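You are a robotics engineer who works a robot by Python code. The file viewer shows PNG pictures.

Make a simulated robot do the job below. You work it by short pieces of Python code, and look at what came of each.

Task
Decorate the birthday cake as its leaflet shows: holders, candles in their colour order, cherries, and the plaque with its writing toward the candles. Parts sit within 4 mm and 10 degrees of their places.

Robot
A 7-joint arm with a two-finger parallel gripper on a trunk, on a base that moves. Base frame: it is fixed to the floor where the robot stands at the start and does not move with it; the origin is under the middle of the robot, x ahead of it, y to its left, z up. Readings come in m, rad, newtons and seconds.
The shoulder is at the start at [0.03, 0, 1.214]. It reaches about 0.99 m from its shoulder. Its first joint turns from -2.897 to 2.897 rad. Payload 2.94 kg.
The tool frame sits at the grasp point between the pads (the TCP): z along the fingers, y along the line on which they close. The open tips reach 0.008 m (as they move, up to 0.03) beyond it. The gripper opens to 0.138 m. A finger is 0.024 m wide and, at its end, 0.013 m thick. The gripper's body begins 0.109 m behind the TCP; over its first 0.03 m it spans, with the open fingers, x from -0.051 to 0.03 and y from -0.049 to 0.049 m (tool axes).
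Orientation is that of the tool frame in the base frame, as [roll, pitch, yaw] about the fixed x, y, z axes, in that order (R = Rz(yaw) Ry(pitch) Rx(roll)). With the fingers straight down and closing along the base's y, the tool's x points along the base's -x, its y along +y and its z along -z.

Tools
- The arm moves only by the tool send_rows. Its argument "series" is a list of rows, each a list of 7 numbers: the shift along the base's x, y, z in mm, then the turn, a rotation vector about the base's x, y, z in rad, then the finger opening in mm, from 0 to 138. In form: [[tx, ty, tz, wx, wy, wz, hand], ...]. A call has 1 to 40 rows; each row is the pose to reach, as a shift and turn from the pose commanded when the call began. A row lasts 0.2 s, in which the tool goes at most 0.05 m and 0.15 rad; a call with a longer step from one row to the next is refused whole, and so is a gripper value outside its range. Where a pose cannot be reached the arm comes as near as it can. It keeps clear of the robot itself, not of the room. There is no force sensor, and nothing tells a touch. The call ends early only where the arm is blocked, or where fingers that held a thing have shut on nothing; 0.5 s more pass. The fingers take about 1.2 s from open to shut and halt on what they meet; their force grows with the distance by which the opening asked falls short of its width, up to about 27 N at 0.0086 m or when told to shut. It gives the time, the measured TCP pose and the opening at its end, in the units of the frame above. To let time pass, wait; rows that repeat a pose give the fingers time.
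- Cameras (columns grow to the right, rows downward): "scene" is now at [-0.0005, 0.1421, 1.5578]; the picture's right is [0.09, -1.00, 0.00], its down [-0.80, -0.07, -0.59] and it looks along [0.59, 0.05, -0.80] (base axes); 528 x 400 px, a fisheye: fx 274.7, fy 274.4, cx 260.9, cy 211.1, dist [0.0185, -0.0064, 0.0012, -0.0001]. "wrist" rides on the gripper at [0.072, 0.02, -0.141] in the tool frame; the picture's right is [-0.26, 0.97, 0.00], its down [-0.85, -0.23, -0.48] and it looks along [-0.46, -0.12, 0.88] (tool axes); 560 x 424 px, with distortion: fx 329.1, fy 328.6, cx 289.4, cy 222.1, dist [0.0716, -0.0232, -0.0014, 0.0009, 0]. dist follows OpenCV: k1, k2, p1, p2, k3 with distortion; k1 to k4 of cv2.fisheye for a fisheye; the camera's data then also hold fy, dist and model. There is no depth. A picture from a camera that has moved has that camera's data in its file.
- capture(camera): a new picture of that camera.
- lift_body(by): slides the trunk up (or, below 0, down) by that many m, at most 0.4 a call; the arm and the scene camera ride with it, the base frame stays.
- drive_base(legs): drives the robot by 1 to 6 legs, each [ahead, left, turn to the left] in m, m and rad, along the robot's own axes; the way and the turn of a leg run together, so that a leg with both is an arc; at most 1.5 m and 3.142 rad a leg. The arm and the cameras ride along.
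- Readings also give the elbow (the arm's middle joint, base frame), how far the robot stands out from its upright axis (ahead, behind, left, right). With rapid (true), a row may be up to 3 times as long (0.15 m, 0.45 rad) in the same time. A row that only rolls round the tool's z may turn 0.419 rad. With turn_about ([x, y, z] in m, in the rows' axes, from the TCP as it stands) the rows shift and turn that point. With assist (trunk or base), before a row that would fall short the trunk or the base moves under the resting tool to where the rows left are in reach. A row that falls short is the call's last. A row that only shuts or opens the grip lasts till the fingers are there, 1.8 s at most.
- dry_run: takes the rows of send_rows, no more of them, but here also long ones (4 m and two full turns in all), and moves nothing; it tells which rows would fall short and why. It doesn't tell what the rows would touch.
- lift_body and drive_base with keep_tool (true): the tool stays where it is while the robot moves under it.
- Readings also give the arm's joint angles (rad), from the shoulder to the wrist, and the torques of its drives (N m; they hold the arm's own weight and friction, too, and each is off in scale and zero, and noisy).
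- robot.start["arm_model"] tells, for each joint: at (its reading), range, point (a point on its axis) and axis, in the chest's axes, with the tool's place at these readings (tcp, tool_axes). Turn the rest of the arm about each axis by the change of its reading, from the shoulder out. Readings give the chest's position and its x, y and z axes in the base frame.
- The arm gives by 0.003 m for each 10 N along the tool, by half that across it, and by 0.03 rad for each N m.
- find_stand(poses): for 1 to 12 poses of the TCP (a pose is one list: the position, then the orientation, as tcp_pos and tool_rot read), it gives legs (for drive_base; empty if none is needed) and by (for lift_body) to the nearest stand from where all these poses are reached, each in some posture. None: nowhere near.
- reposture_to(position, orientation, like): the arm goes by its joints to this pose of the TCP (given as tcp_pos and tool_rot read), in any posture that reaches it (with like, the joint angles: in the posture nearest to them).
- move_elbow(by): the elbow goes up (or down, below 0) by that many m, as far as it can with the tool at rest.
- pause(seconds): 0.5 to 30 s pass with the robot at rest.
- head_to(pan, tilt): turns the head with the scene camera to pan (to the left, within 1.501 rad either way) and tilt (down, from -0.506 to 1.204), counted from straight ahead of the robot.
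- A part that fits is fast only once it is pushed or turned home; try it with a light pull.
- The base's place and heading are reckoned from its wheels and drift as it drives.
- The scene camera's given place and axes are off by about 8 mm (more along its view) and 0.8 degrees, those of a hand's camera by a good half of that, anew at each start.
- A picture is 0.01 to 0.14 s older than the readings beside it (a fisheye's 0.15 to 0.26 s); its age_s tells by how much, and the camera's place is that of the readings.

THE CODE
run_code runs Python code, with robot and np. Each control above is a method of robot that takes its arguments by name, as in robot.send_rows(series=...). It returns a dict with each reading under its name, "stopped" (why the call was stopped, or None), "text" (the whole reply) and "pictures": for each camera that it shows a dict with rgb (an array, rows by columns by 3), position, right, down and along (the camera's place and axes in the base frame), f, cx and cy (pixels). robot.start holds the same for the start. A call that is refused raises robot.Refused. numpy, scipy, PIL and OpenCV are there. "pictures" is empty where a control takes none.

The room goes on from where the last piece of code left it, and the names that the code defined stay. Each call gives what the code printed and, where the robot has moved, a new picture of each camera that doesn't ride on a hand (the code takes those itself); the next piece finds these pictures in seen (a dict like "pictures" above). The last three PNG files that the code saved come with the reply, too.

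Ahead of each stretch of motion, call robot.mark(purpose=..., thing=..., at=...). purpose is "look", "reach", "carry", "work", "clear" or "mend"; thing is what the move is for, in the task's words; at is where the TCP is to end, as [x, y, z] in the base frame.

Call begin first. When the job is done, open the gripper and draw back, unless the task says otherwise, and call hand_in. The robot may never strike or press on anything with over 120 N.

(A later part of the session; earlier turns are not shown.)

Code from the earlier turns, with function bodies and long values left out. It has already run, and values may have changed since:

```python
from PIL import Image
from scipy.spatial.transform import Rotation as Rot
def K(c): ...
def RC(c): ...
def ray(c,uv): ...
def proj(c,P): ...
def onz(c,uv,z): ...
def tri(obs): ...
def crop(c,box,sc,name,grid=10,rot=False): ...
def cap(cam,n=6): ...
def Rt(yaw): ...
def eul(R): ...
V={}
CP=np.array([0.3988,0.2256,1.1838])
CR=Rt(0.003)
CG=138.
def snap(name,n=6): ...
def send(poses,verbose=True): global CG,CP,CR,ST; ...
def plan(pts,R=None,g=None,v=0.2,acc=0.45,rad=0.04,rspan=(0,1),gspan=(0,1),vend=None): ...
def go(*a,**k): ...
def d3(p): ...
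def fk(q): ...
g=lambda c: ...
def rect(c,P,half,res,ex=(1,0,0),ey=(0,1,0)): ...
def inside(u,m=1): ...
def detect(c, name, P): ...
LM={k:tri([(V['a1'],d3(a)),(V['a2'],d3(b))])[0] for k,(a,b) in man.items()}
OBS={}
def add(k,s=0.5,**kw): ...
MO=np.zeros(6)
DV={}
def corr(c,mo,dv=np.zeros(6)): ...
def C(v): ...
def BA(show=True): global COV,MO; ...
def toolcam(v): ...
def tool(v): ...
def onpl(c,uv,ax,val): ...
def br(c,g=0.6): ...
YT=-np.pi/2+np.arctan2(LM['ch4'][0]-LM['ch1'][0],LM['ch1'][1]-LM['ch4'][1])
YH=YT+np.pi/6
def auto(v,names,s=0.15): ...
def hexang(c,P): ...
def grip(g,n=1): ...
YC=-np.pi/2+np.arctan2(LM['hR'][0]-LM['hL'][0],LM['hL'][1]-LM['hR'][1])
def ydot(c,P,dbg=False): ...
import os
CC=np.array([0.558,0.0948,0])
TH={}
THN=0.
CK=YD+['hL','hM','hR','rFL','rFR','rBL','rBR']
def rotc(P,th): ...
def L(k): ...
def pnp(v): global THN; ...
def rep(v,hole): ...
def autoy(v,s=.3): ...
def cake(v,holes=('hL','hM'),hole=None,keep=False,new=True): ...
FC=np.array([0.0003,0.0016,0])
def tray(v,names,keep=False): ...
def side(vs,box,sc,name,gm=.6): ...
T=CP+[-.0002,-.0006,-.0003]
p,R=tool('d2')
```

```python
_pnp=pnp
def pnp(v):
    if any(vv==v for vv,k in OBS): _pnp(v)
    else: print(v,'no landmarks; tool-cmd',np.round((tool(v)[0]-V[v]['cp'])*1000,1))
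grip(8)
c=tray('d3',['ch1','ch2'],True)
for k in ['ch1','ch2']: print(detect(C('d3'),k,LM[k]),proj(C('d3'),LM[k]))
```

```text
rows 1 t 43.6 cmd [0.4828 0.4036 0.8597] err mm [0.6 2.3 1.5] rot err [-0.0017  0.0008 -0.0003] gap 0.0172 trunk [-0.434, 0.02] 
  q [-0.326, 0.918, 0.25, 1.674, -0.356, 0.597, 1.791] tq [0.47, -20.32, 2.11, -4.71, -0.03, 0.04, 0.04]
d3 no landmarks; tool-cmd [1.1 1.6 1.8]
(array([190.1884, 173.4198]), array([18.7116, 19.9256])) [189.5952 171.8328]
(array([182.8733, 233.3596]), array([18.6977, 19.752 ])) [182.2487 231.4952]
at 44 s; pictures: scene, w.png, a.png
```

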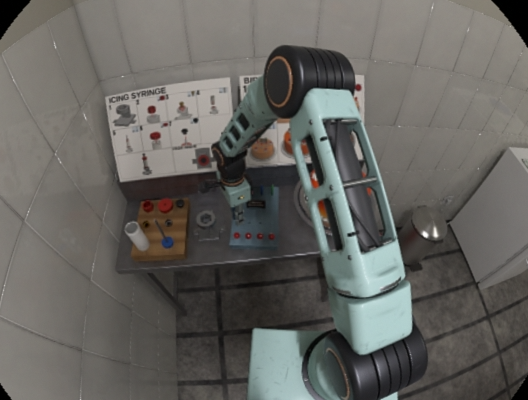

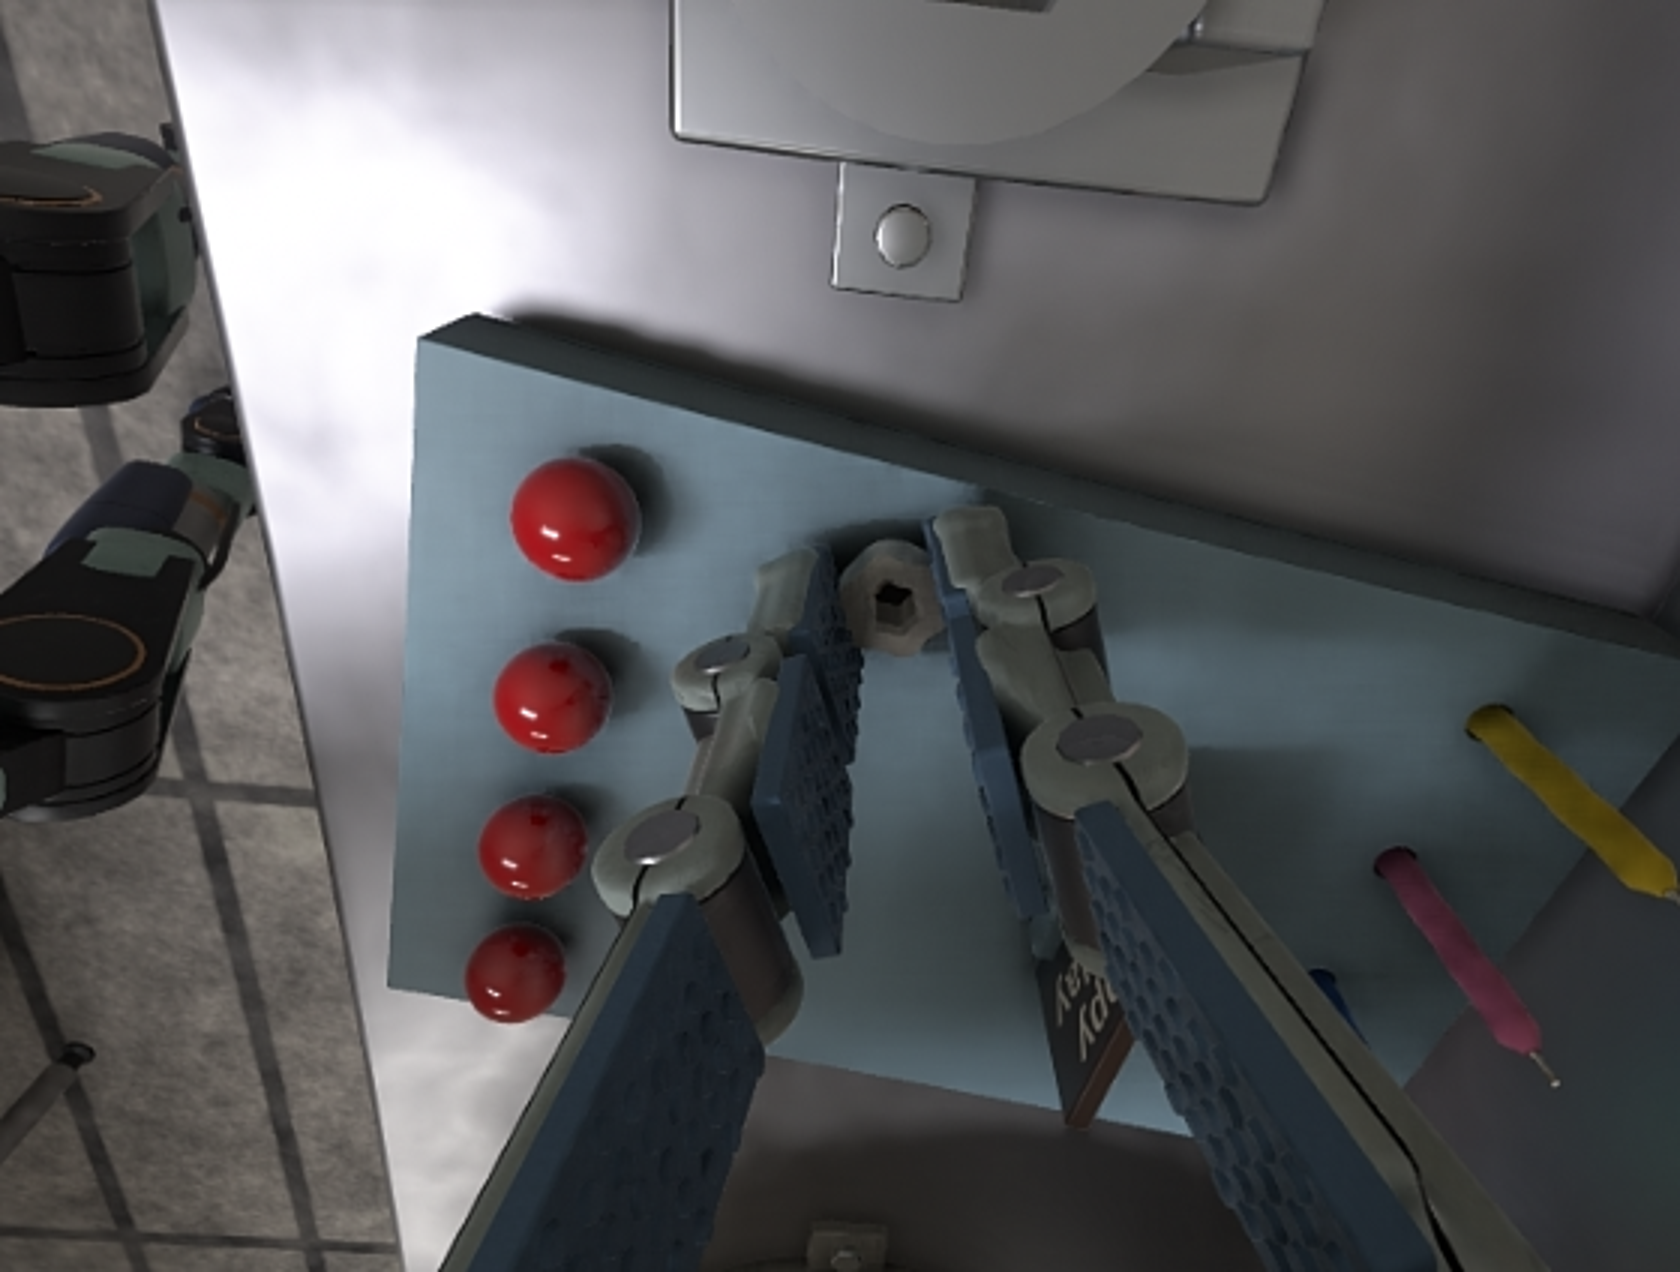

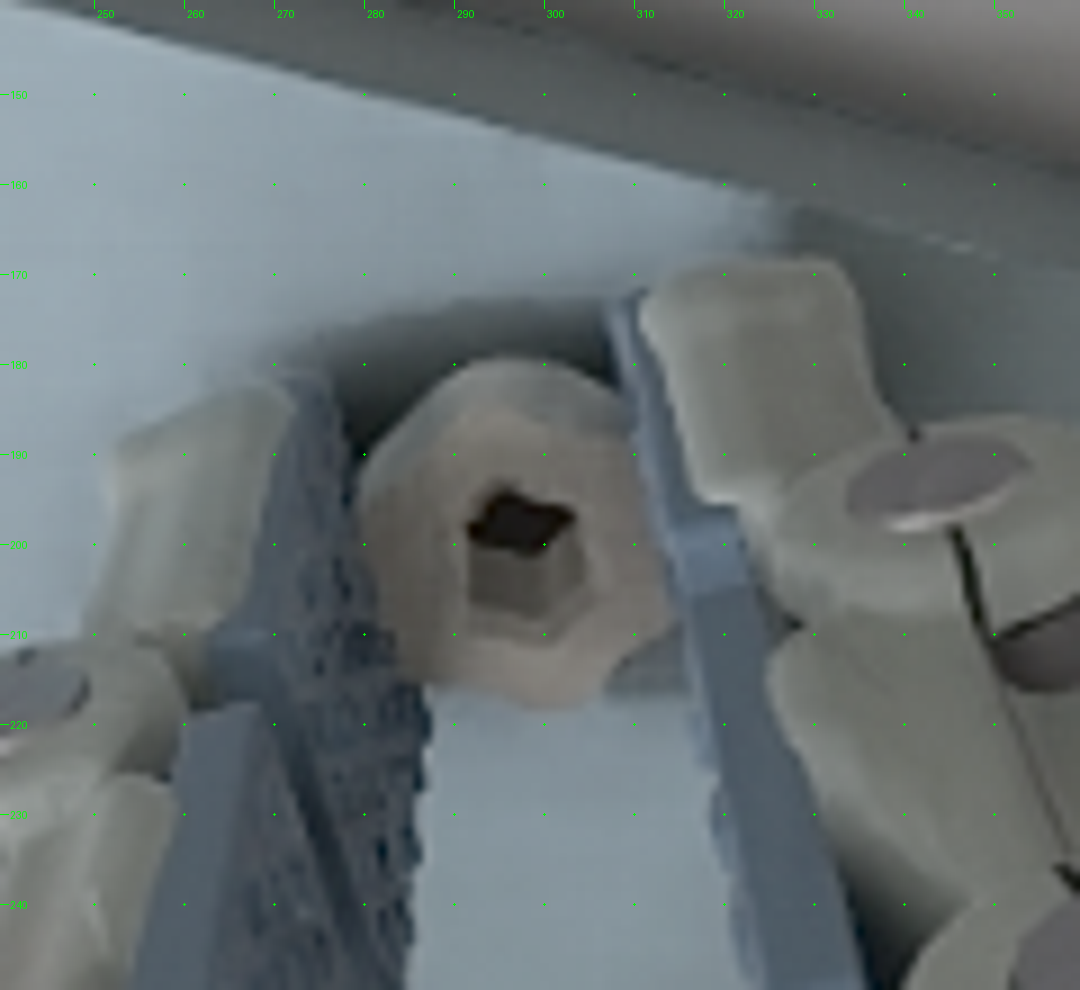

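```python
def plan(pts,R=None,g=None,v=0.22,acc=0.3,rad=0.04,rspan=(0,1),gspan=(0,1),ker=(.35,.35,.2,.1)):
    P=[CP.copy()]+[np.array(p,float) for p in pts]
    R=CR if R is None else R; g=CG if g is None else g
    D=[P[0]]
    rads=rad if np.ndim(rad) else [rad]*len(P)
    for i in range(1,len(P)-1):
        a=P[i-1]-P[i];b=P[i+1]-P[i];la=np.linalg.norm(a);lb=np.linalg.norm(b)
        A=P[i]+a/la*min(rads[i-1],la*(1 if i==1 else .5));B=P[i]+b/lb*min(rads[i-1],lb*(1 if i==len(P)-2 else .5))
        for t in np.linspace(0,1,20): D.append((1-t)**2*A+2*t*(1-t)*P[i]+t*t*B)
    D.append(P[-1]);D=np.array(D)
    s=np.r_[0,np.cumsum(np.linalg.norm(np.diff(D,axis=0),axis=1)+1e-9)];Ln=s[-1]
    w=Rot.from_matrix(R@CR.T).as_rotvec()
    T=Ln/v+v/acc if Ln>v*v/acc else 2*np.sqrt(Ln/acc)
    fa=min(.5,(v/acc)/T)
    n=max(1,int(np.ceil(T/.2)))
    while True:
        t=np.arange(1,n+1)/n; vm=1/(1-fa)
        u=np.where(t<fa,vm*t*t/(2*fa),np.where(t>1-fa,1-vm*(1-t)**2/(2*fa),vm*(t-fa/2)))
        u=np.cumsum(np.convolve(np.diff(np.r_[0,u]),ker));u/=u[-1]
        ur=np.clip((u-rspan[0])/(rspan[1]-rspan[0]),0,1)
        if np.max(np.diff(np.r_[0,ur]))*np.linalg.norm(w)<0.145 and np.max(np.diff(np.r_[0,u]))*Ln<0.049: break
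        n+=1
    ug=np.clip((u-gspan[0])/(gspan[1]-gspan[0]),0,1)
    return [(np.array([np.interp(u[i]*Ln,s,D[:,k]) for k in range(3)]),Rot.from_rotvec(w*ur[i]).as_matrix()@CR,CG+(g-CG)*ug[i]) for i in range(len(u))]
def tray(v,names,keep=False,new=True):
    c=snap(v) if new else V[v]
    for k in names:
        o=detect(C(v),k,LM[k])
        if o is not None and o[1][1]/o[1][0]<1.1: OBS[v,k]=(o[0],.3)
    pnp(v);crop(br(c),(240,140,360,250),9,'a.png')
    if not keep and os.path.exists('w.png'): os.remove('w.png')
    return c
tray('d3',['ch1','ch2','ch3','ch4'],new=False)
p,R=tool('d3');HT=R.T@(onz(C('d3'),(297.6,201.7),LM['ho1'][2])-p);HA=R.T@[0,0,-1];print(HT,HA)
R=Rt(YC+THN+np.pi/6);T=L('hL')-R@(HT+HA*.027)+[-.0003,0,.004]
robot.mark(purpose='carry',thing='holder',at=[float(T[0]),float(T[1]),1.002])
go([(CP[0],CP[1],1.075),(T[0],T[1],1.075),T],R=R,rad=[0.13,0.04],rspan=(0.15,0.85))
c=cake('d4',(),'hL',True)
```

```text
d3 n 4 rms 0.86 dv [-0.4  0.6 -0.2  0.3  0.3 -1.3 72.9] tool-cmd mm [0.5 2.2 1.6] rot [-0.0027  0.0041 -0.0025]
[-0.0003  0.0017  0.0125] [0.0001 0.0049 1.    ]
rows 18 t 47.3 cmd [0.5356 0.1266 1.0202] err mm [-0.1  0.5 -0.4] rot err [-0.0018  0.0018  0.0009] gap 0.0172 trunk [-0.434, 0.02] 
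  q [0.311, 0.588, 0.344, 1.733, -0.25, 0.862, 0.927] tq [0.84, -17.93, 1.82, -6.14, -0.02, -0.03, -0.01]
d4 n 2 rms 0.2 dv [ 0.  -0.4  0.3 -0.6 -0.1 -0.1 77.6] tool-cmd mm [ 0.3 -0.4 -0.6] rot [-0.0026  0.0001  0.0018]
tool [0.5358 0.1262 1.0196] top-hole mm [ 0.  -0.4 30.3] spike-hole [ 0.1 -0.4  3.4]
at 47 s; pictures: scene, w.png, a.png
```

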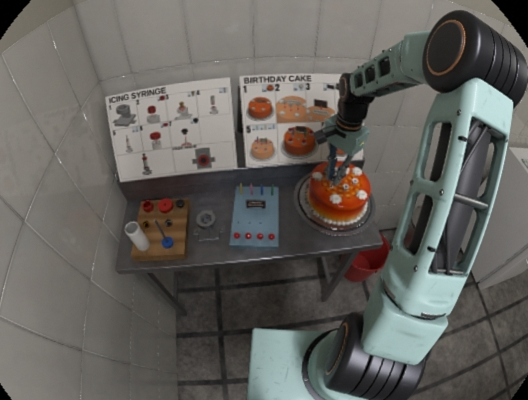

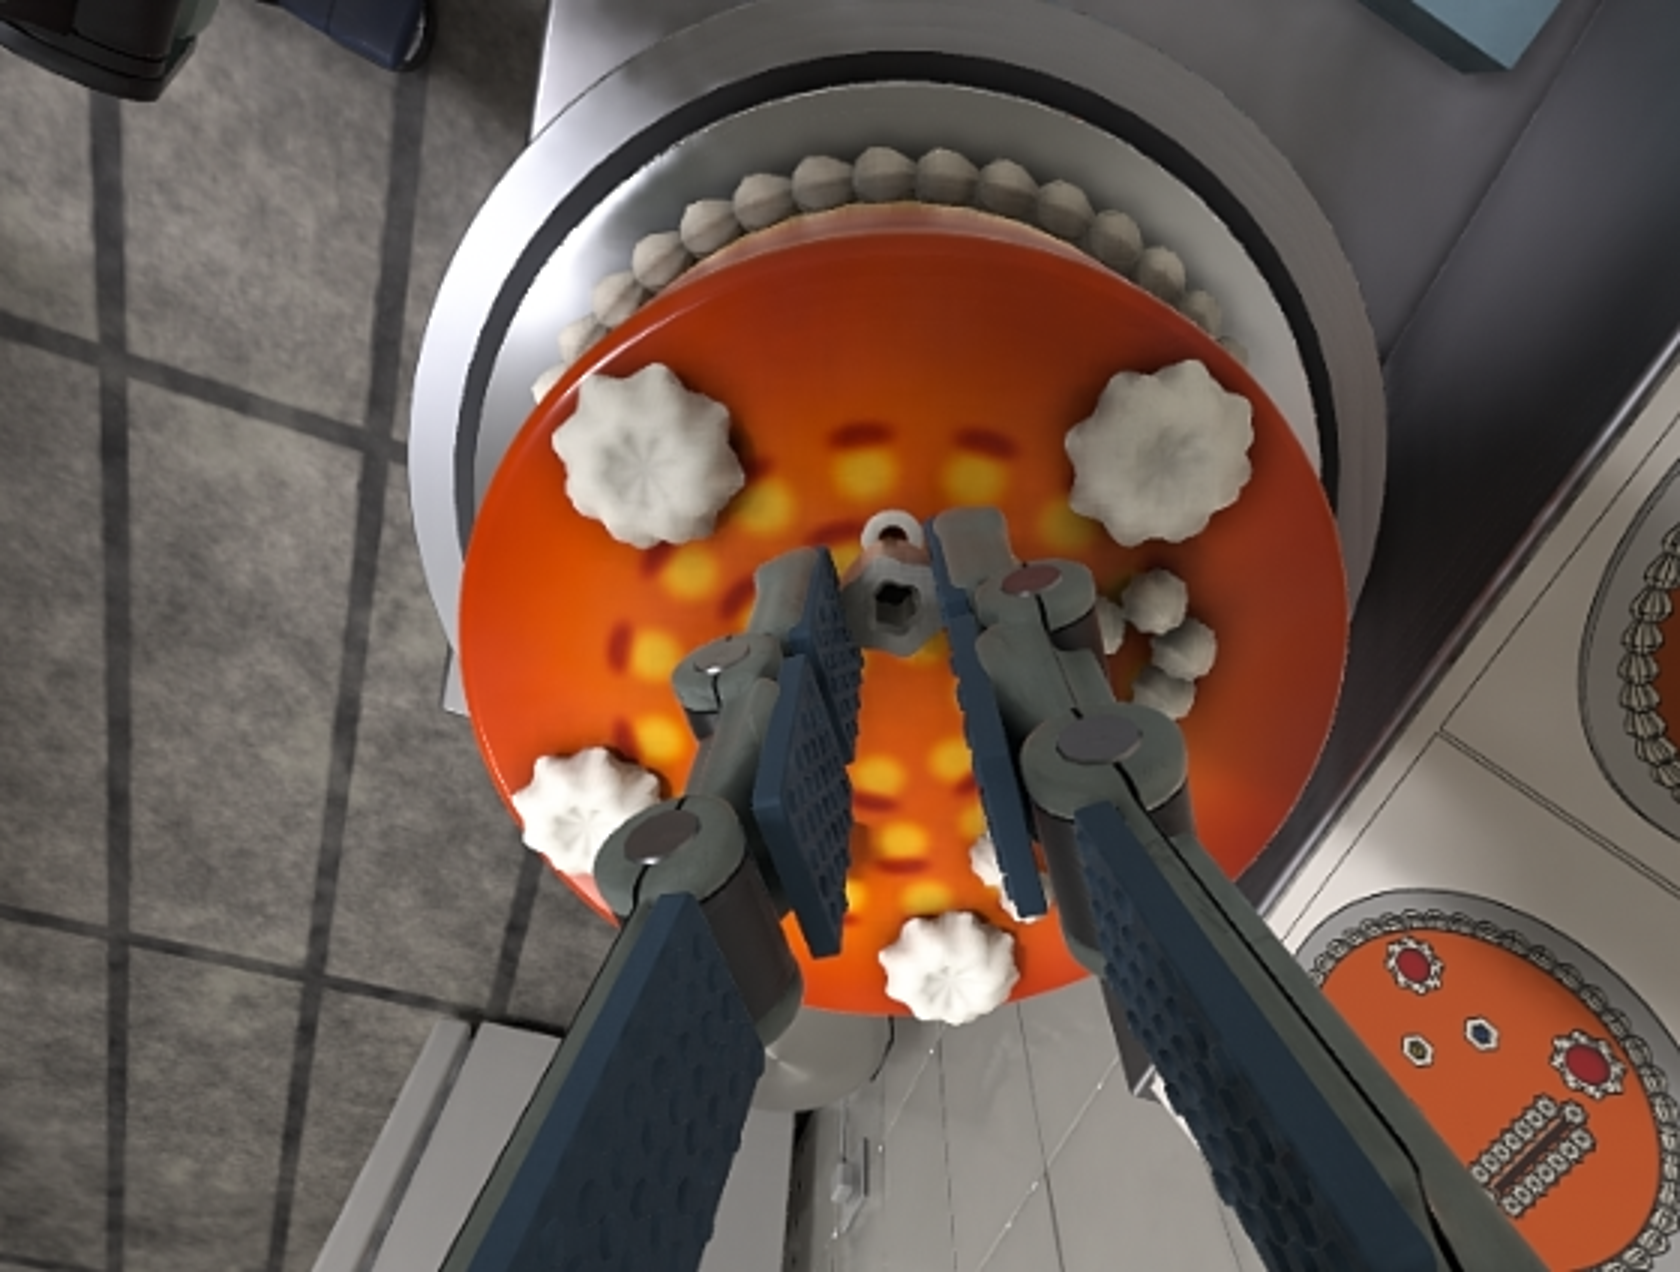

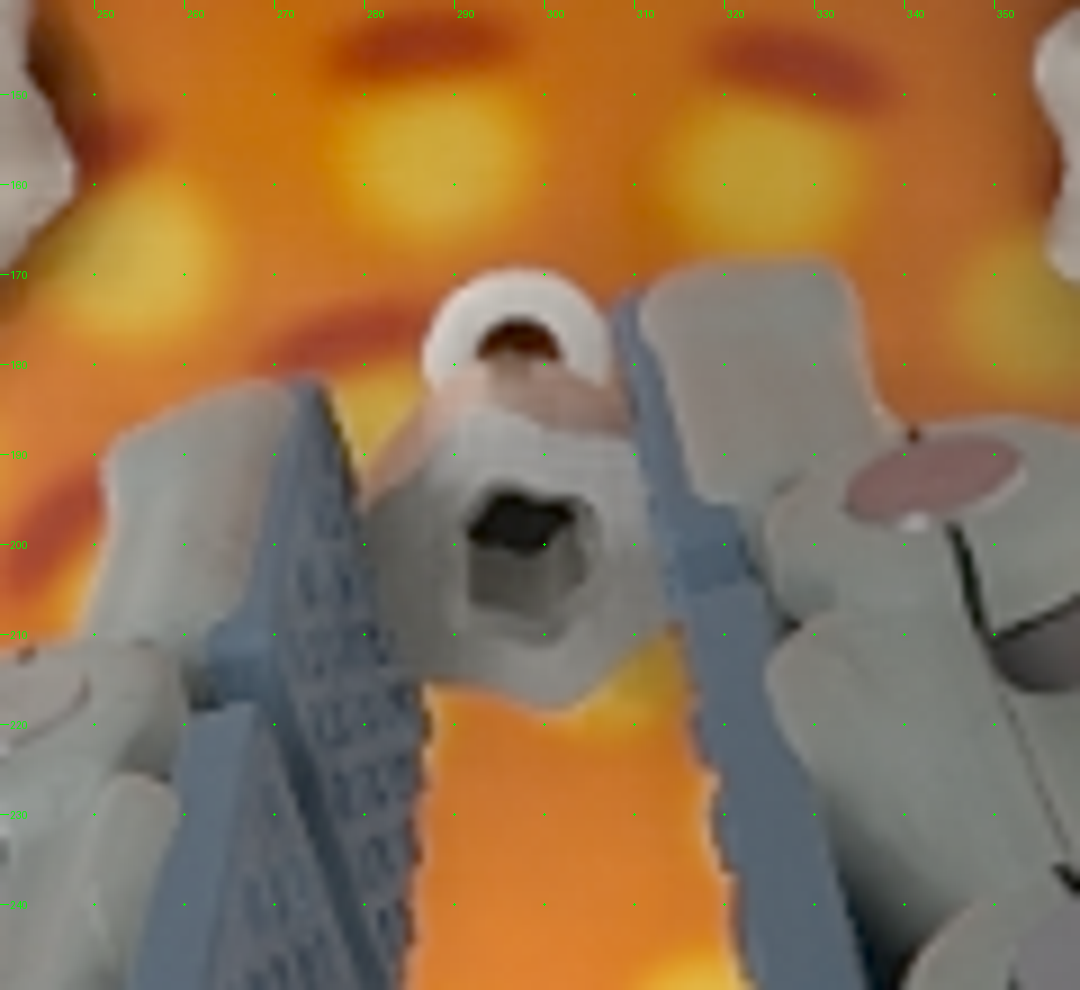

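```python
go([(CP[0]-.0001,CP[1]+.0001,0.9995)],acc=0.06,v=0.025,ker=(1,))
c=cake('d5',(),'hL',True)
```

```text
rows 7 t 48.9 cmd [0.5355 0.1267 0.9995] err mm [-0.1  1.5  2.8] rot err [-0.0011 -0.0017 -0.0001] gap 0.0172 trunk [-0.434, 0.02] 
  q [0.298, 0.62, 0.33, 1.742, -0.26, 0.822, 0.937] tq [0.07, -14.96, 0.97, -5.29, -0.14, -0.54, 0.02]
d5 n 2 rms 0.23 dv [ 0.2  0.2  0.1  0.2 -0.3  0.2 68.2] tool-cmd mm [ 0.6 -0.1  2.3] rot [-0.0015 -0.0031 -0.0003]
tool [0.536  0.1266 1.0018] top-hole mm [-0.  -0.2 12.6] spike-hole [  0.1  -0.1 -14.4]
at 49 s; pictures: scene, w.png, a.png
```

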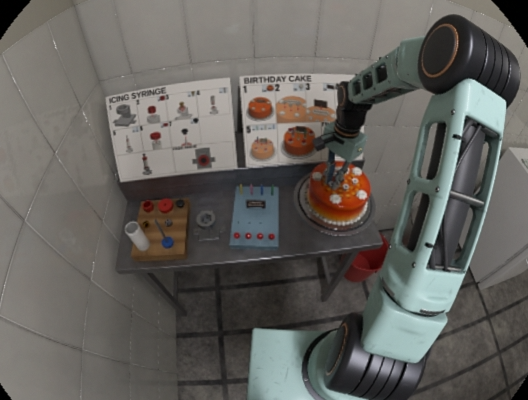

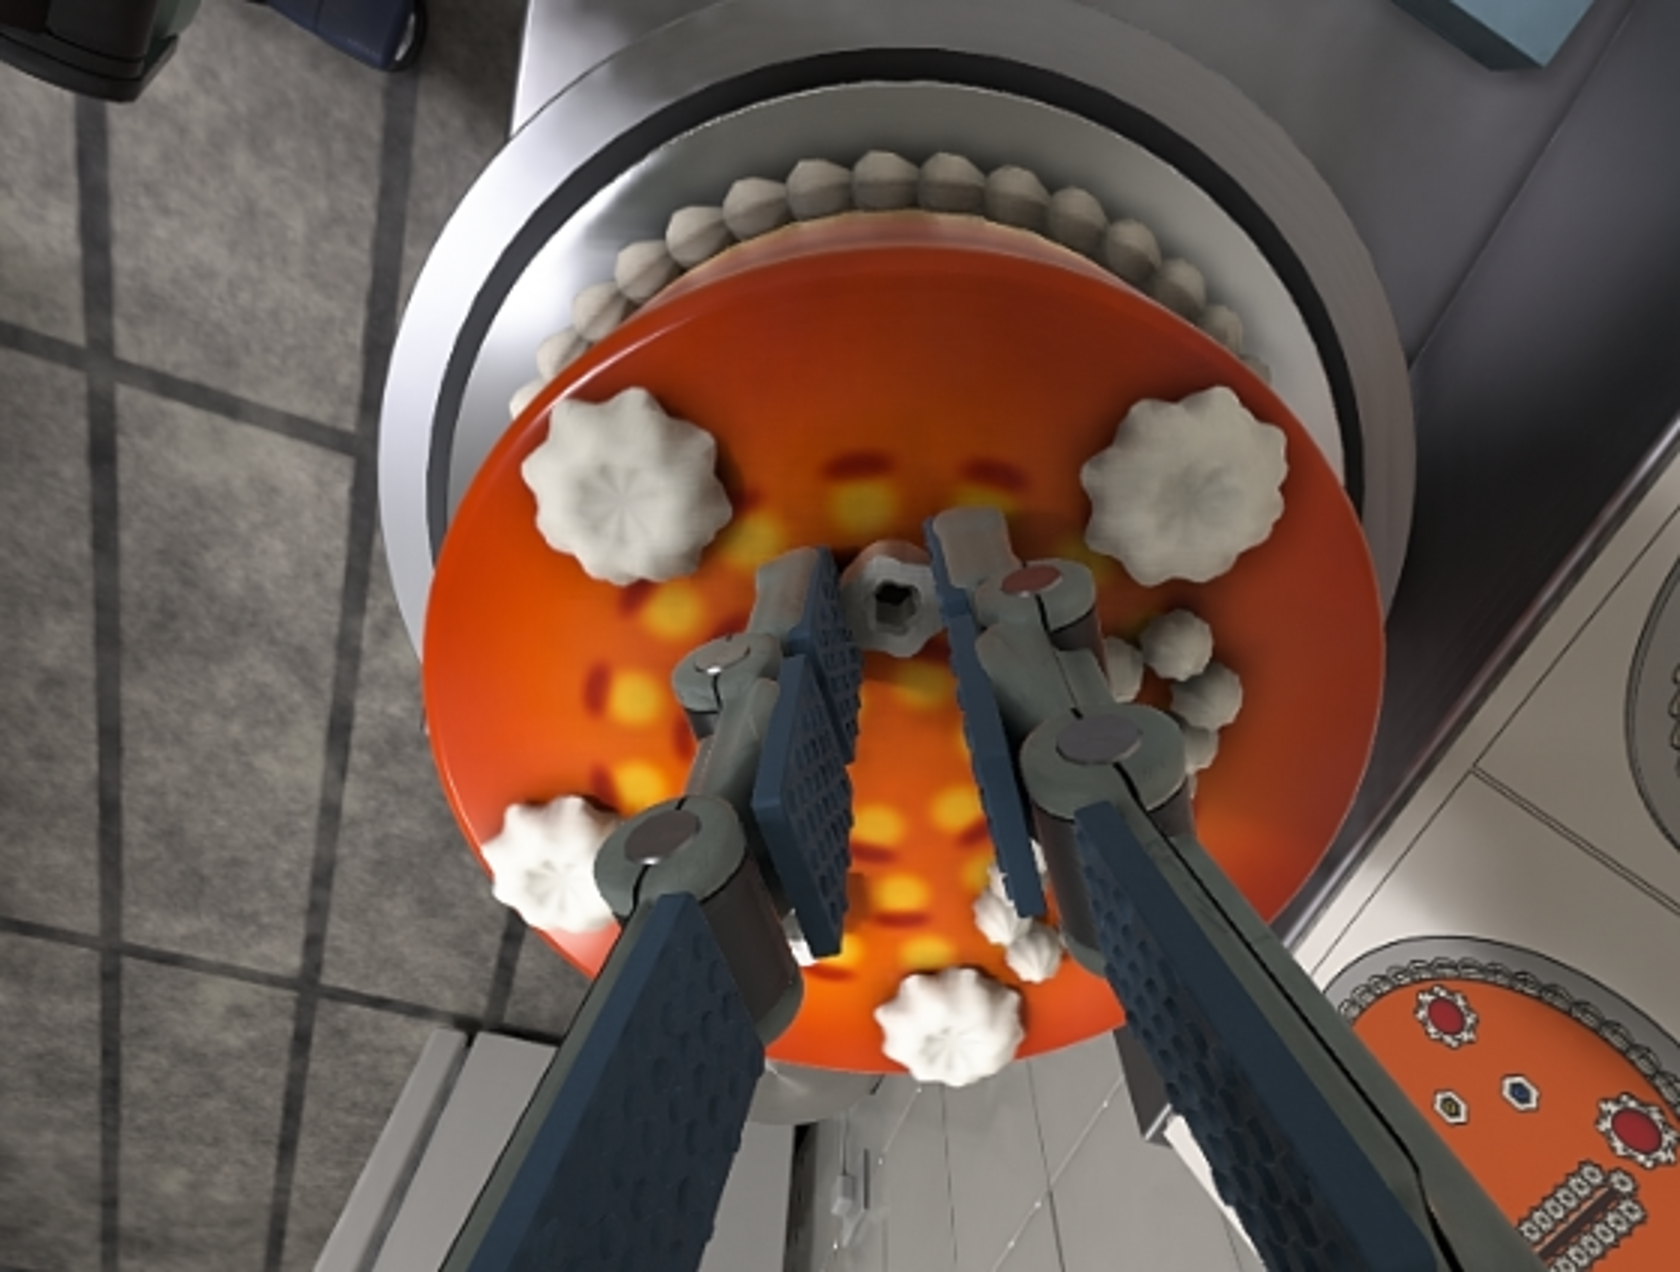

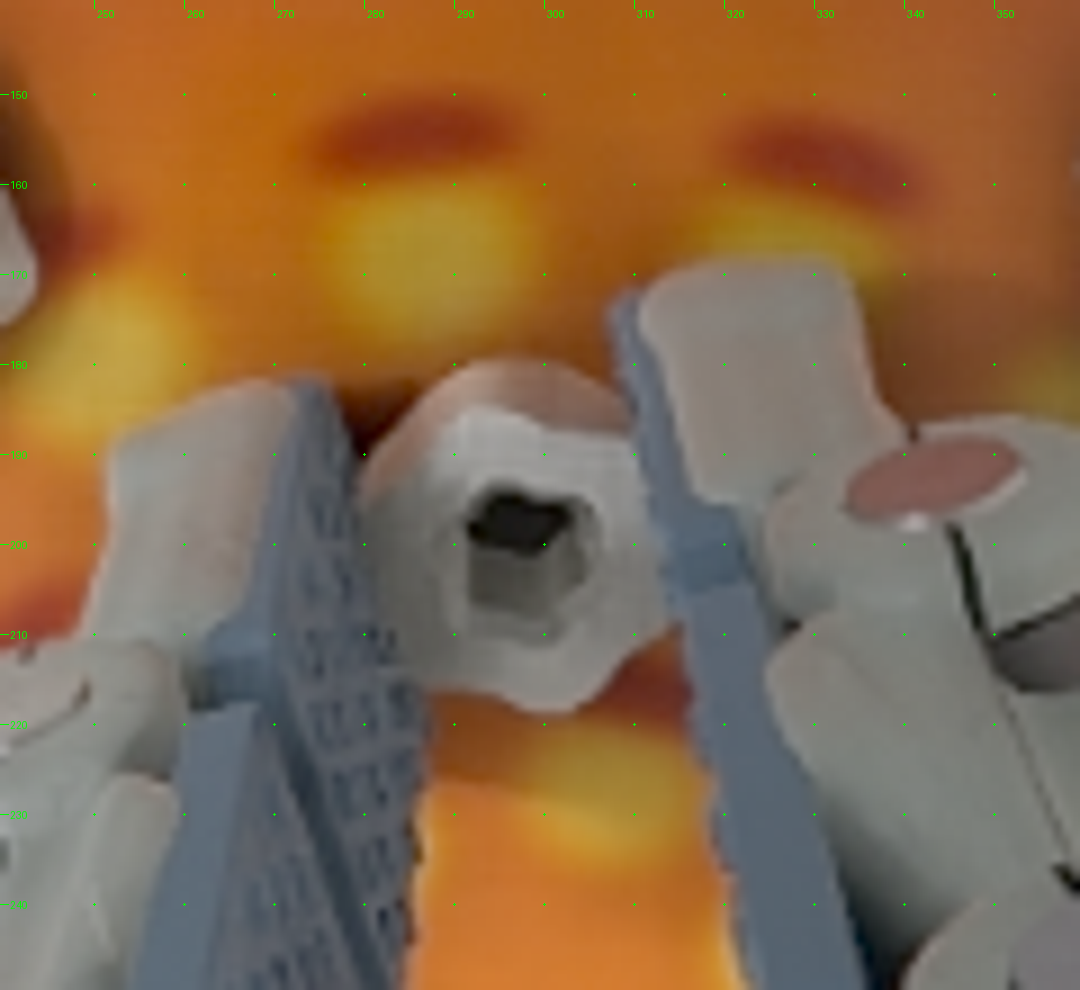

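```python
def Cc(v):
    # camera in the cake's first pose
    c=C(v);th=TH.get(v,0.);R=Rot.from_euler('z',-th).as_matrix();d=dict(c)
    d.update(position=rotc(c['position'],-th),right=R@c['right'],down=R@c['down'],along=R@c['along']);return d
AC=YC+np.pi/2;EX=np.array([np.cos(AC),np.sin(AC),0]);EY=np.array([-np.sin(AC),np.cos(AC),0])
def cf(P): P=np.array(P)-CC;return np.round(np.array([P@EX,P@EY,P[2]-.9767])*1000,1)
for k in ['hL','hM','hR','rFL','rFR','rBL','rBR']: print(k,cf(LM[k]))
ros={'rFL':dict(a1=(689,664),a2=(752,900),c3=(782,279),d4=(644,466),d5=(622,500)),'rBL':dict(a1=(853,814),a2=(1032,912),c3=(1374,274),d4=(1166,461),d5=(1192,495)),
'rFR':dict(a1=(514,745),a2=(694,1066),b1=(648,450),b2=(630,518),b4=(622,524),b5=(603,548),d4=(577,823),d5=(551,878)),'rBR':dict(a1=(587,918),a2=(906,1157),d4=(950,982),d5=(950,1042))}
for k,o in ros.items():
    P,e=tri([(Cc(v),d3(p)) for v,p in o.items()]);print(k,P,cf(P),e)
ims=[]
for v in ['b1','b5','c3','a2']:
    im,X,u=rect(br(Cc(v),.8),CC+EX*.04+[0,0,.9767+.005],.05,.000125,EX,EY);ims.append(im[:,200:600])
im=np.clip(np.concatenate(ims,1),0,255).astype(np.uint8).copy()
for i in range(4): im[::4,200+400*i]=(0,255,0)
im[400,::4]=(0,255,0)
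Image.fromarray(im).save('a.png')
```

```text
hL [-11.2  37.1  -0. ]
hM [-29.3  -0.8   0. ]
hR [-11.4 -38.8   0.1]
rFL [-61.1  42.2   7.1]
rFR [-60.8 -42.1   7.1]
rBL [32.  67.1  7.1]
rBR [ 31.5 -67.6   7.1]
rFL [0.4909 0.1237 0.9819] [-60.3  41.3   5.2] [array([0.5, 0.3]), array([ 0.3, -0.2]), array([-0.9,  1.9]), array([-0.5, -0.1]), array([-0.4, -0.9])]
rBL [0.577  0.1663 0.983 ] [32.4 66.5  6.3] [array([-0.2, -0.1]), array([0.1, 0.1]), array([-0.2, -0.3]), array([ 0. , -0.1]), array([0.4, 0.2])]
rFR [0.5063 0.0422 0.9849] [-60.9 -41.7   8.2] [array([-0.5,  0.2]), array([0.2, 0.2]), array([-0.1,  0.3]), array([-0.6, -0.3]), array([-1.7, -0.8]), array([-2.5, -0.7]), array([ 2., -0.]), array([ 2. , -0.5])]
rBR [0.6022 0.034  0.9837] [ 31.7 -68.2   7. ] [array([-0.2,  0.4]), array([-0.2,  0.2]), array([-0.2, -0.7]), array([ 0.3, -0.6])]
at 49 s; pictures: a.png
```

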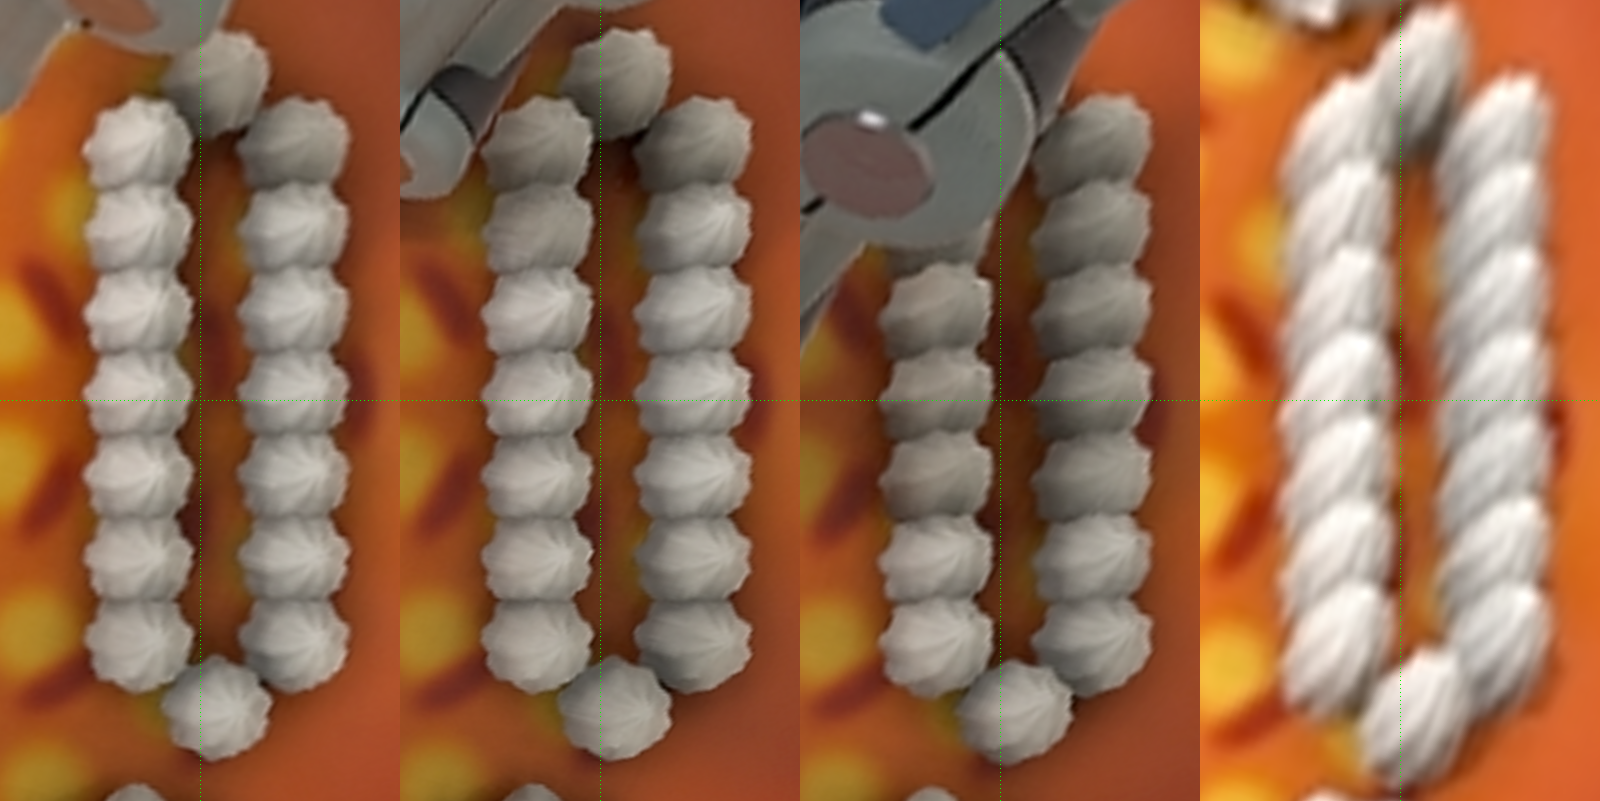

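```python
def unrect(v,px,py): return proj(Cc(v),CC+EX*(.04+(px-200)*.000125)+EY*((py-400)*.000125)+[0,0,.9817])
for o in [dict(b1=(232,718),b5=(238,720),c3=(240,708),a2=(245,668)),dict(b1=(158,561),b5=(162,562),c3=(165,548),a2=(167,508)),dict(b1=(318,561),b5=(325,561),c3=(328,548),a2=(326,508))]:
    P,e=tri([(Cc(v),unrect(v,*p)) for v,p in o.items()]);print(cf(P),e)
# plaque top, rectified
PM=(LM['plTLb']+LM['plTRb'])/2;AT=YT+np.pi/2;TX=np.array([np.cos(AT),np.sin(AT),0]);TY=np.array([-np.sin(AT),np.cos(AT),0])
ims=[]
for v in ['a2','a3','a4','a6']:
    c=C(v) if v!='a6' else corr(V['a6'],MO,DV['a5'])
    im,X,u=rect(br(c,.5),PM,.05,.000125,TX,TY);ims.append(im[:,200:600])
im=np.clip(np.concatenate(ims,1),0,255).astype(np.uint8).copy()
for i in range(4): im[::4,200+400*i]=(0,255,0)
im[400,::4]=(0,255,0)
Image.fromarray(im).save('a.png');print(PM)
```

```text
[41.8 39.5 11.3] [array([ 0.2, -0.1]), array([0.3, 0.3]), array([0.4, 0.2]), array([-0.4, -0.2])]
[32.4 20.5 11.9] [array([-0.3, -0.2]), array([0.1, 0.4]), array([ 0.4, -0. ]), array([-0.1, -0.1])]
[51.9 20.5 11.9] [array([-0.1, -0.1]), array([0.1, 0.2]), array([ 0.1, -0. ]), array([-0., -0.])]
[0.5483 0.354  0.8753]
at 49 s; pictures: a.png
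```

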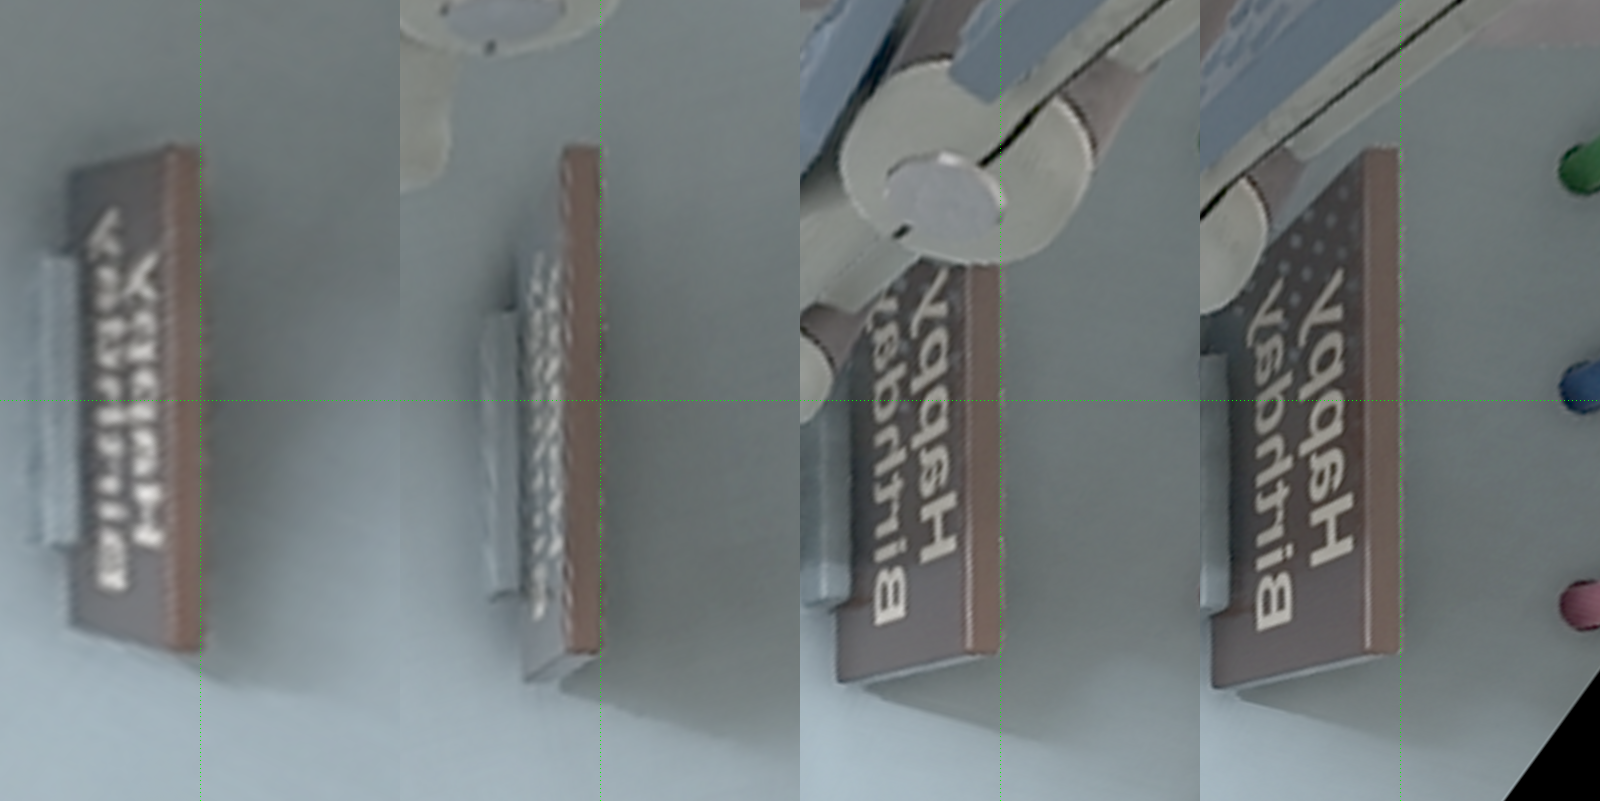

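```python
print('leaflet corner',tri([(C(v),d3(p)) for v,p in dict(b1=(1251,843),b5=(1318,963),a1=(612,1032),a2=(1070,1195)).items()])[0])
LM['slot']=CC+EX*.0421+EY*-.0006+[0,0,.9767];CK.append('slot')
PT=PM-TX*.0022
robot.mark(purpose='clear',thing='holder',at=[0.5355,0.1267,1.05])
send([(CP+[0,0,.0015],CR,25)]*3)
R=Rt(YT);T=PT-R@FC;T[2]=0.877
robot.mark(purpose='reach',thing='plaque',at=list(map(float,T)))
go([(CP[0],CP[1],1.06),(T[0],T[1],1.06),T],R=R,g=22,rad=[0.035,0.11],rspan=(0.14,0.8),gspan=(.3,.31))
c=tray('e1',['ch1','ch2','ch3','ch4'],True)
p,R=tool('e1');print(R.T@(PT-p),proj(C('e1'),[LM['plTLb'],LM['plTRb'],LM['plBLf']]))
crop(br(c,.5),(240,100,380,300),6,'a.png')
```

```text
leaflet corner [ 0.7273 -0.0175  0.9284]
rows 3 t 50.1 cmd [0.5355 0.1267 1.001 ] err mm [ 0.4  0.  -0.2] rot err [-0.0011 -0.0017 -0.0001] gap 0.0253 trunk [-0.434, 0.02] 
  q [0.297, 0.623, 0.328, 1.74, -0.262, 0.82, 0.937] tq [0.52, -18.56, 1.57, -6.23, -0.05, 0.01, 0.03]
rows 17 t 53.8 cmd [0.5445 0.3536 0.877 ] err mm [-0.4  0.4 -0.4] rot err [-0.002   0.0005  0.0013] gap 0.0224 trunk [-0.434, 0.02] 
  q [-0.267, 0.939, 0.155, 1.543, -0.204, 0.677, 2.054] tq [-0.1, -20.26, 0.96, -5.85, -0.07, -0.08, 0.09]
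e1 n 4 rms 0.48 dv [-1.   0.8  0.2  0.5  0.9 -0.9 68.2] tool-cmd mm [-0.2  1.5 -0.9] rot [-0.0027  0.0012 -0.0007]
[-0.0012  0.0017  0.0008] [[285.1411 150.0786]
 [317.7281 263.8647]
 [278.9287 131.4433]]
at 54 s; pictures: scene, w.png, a.png
```

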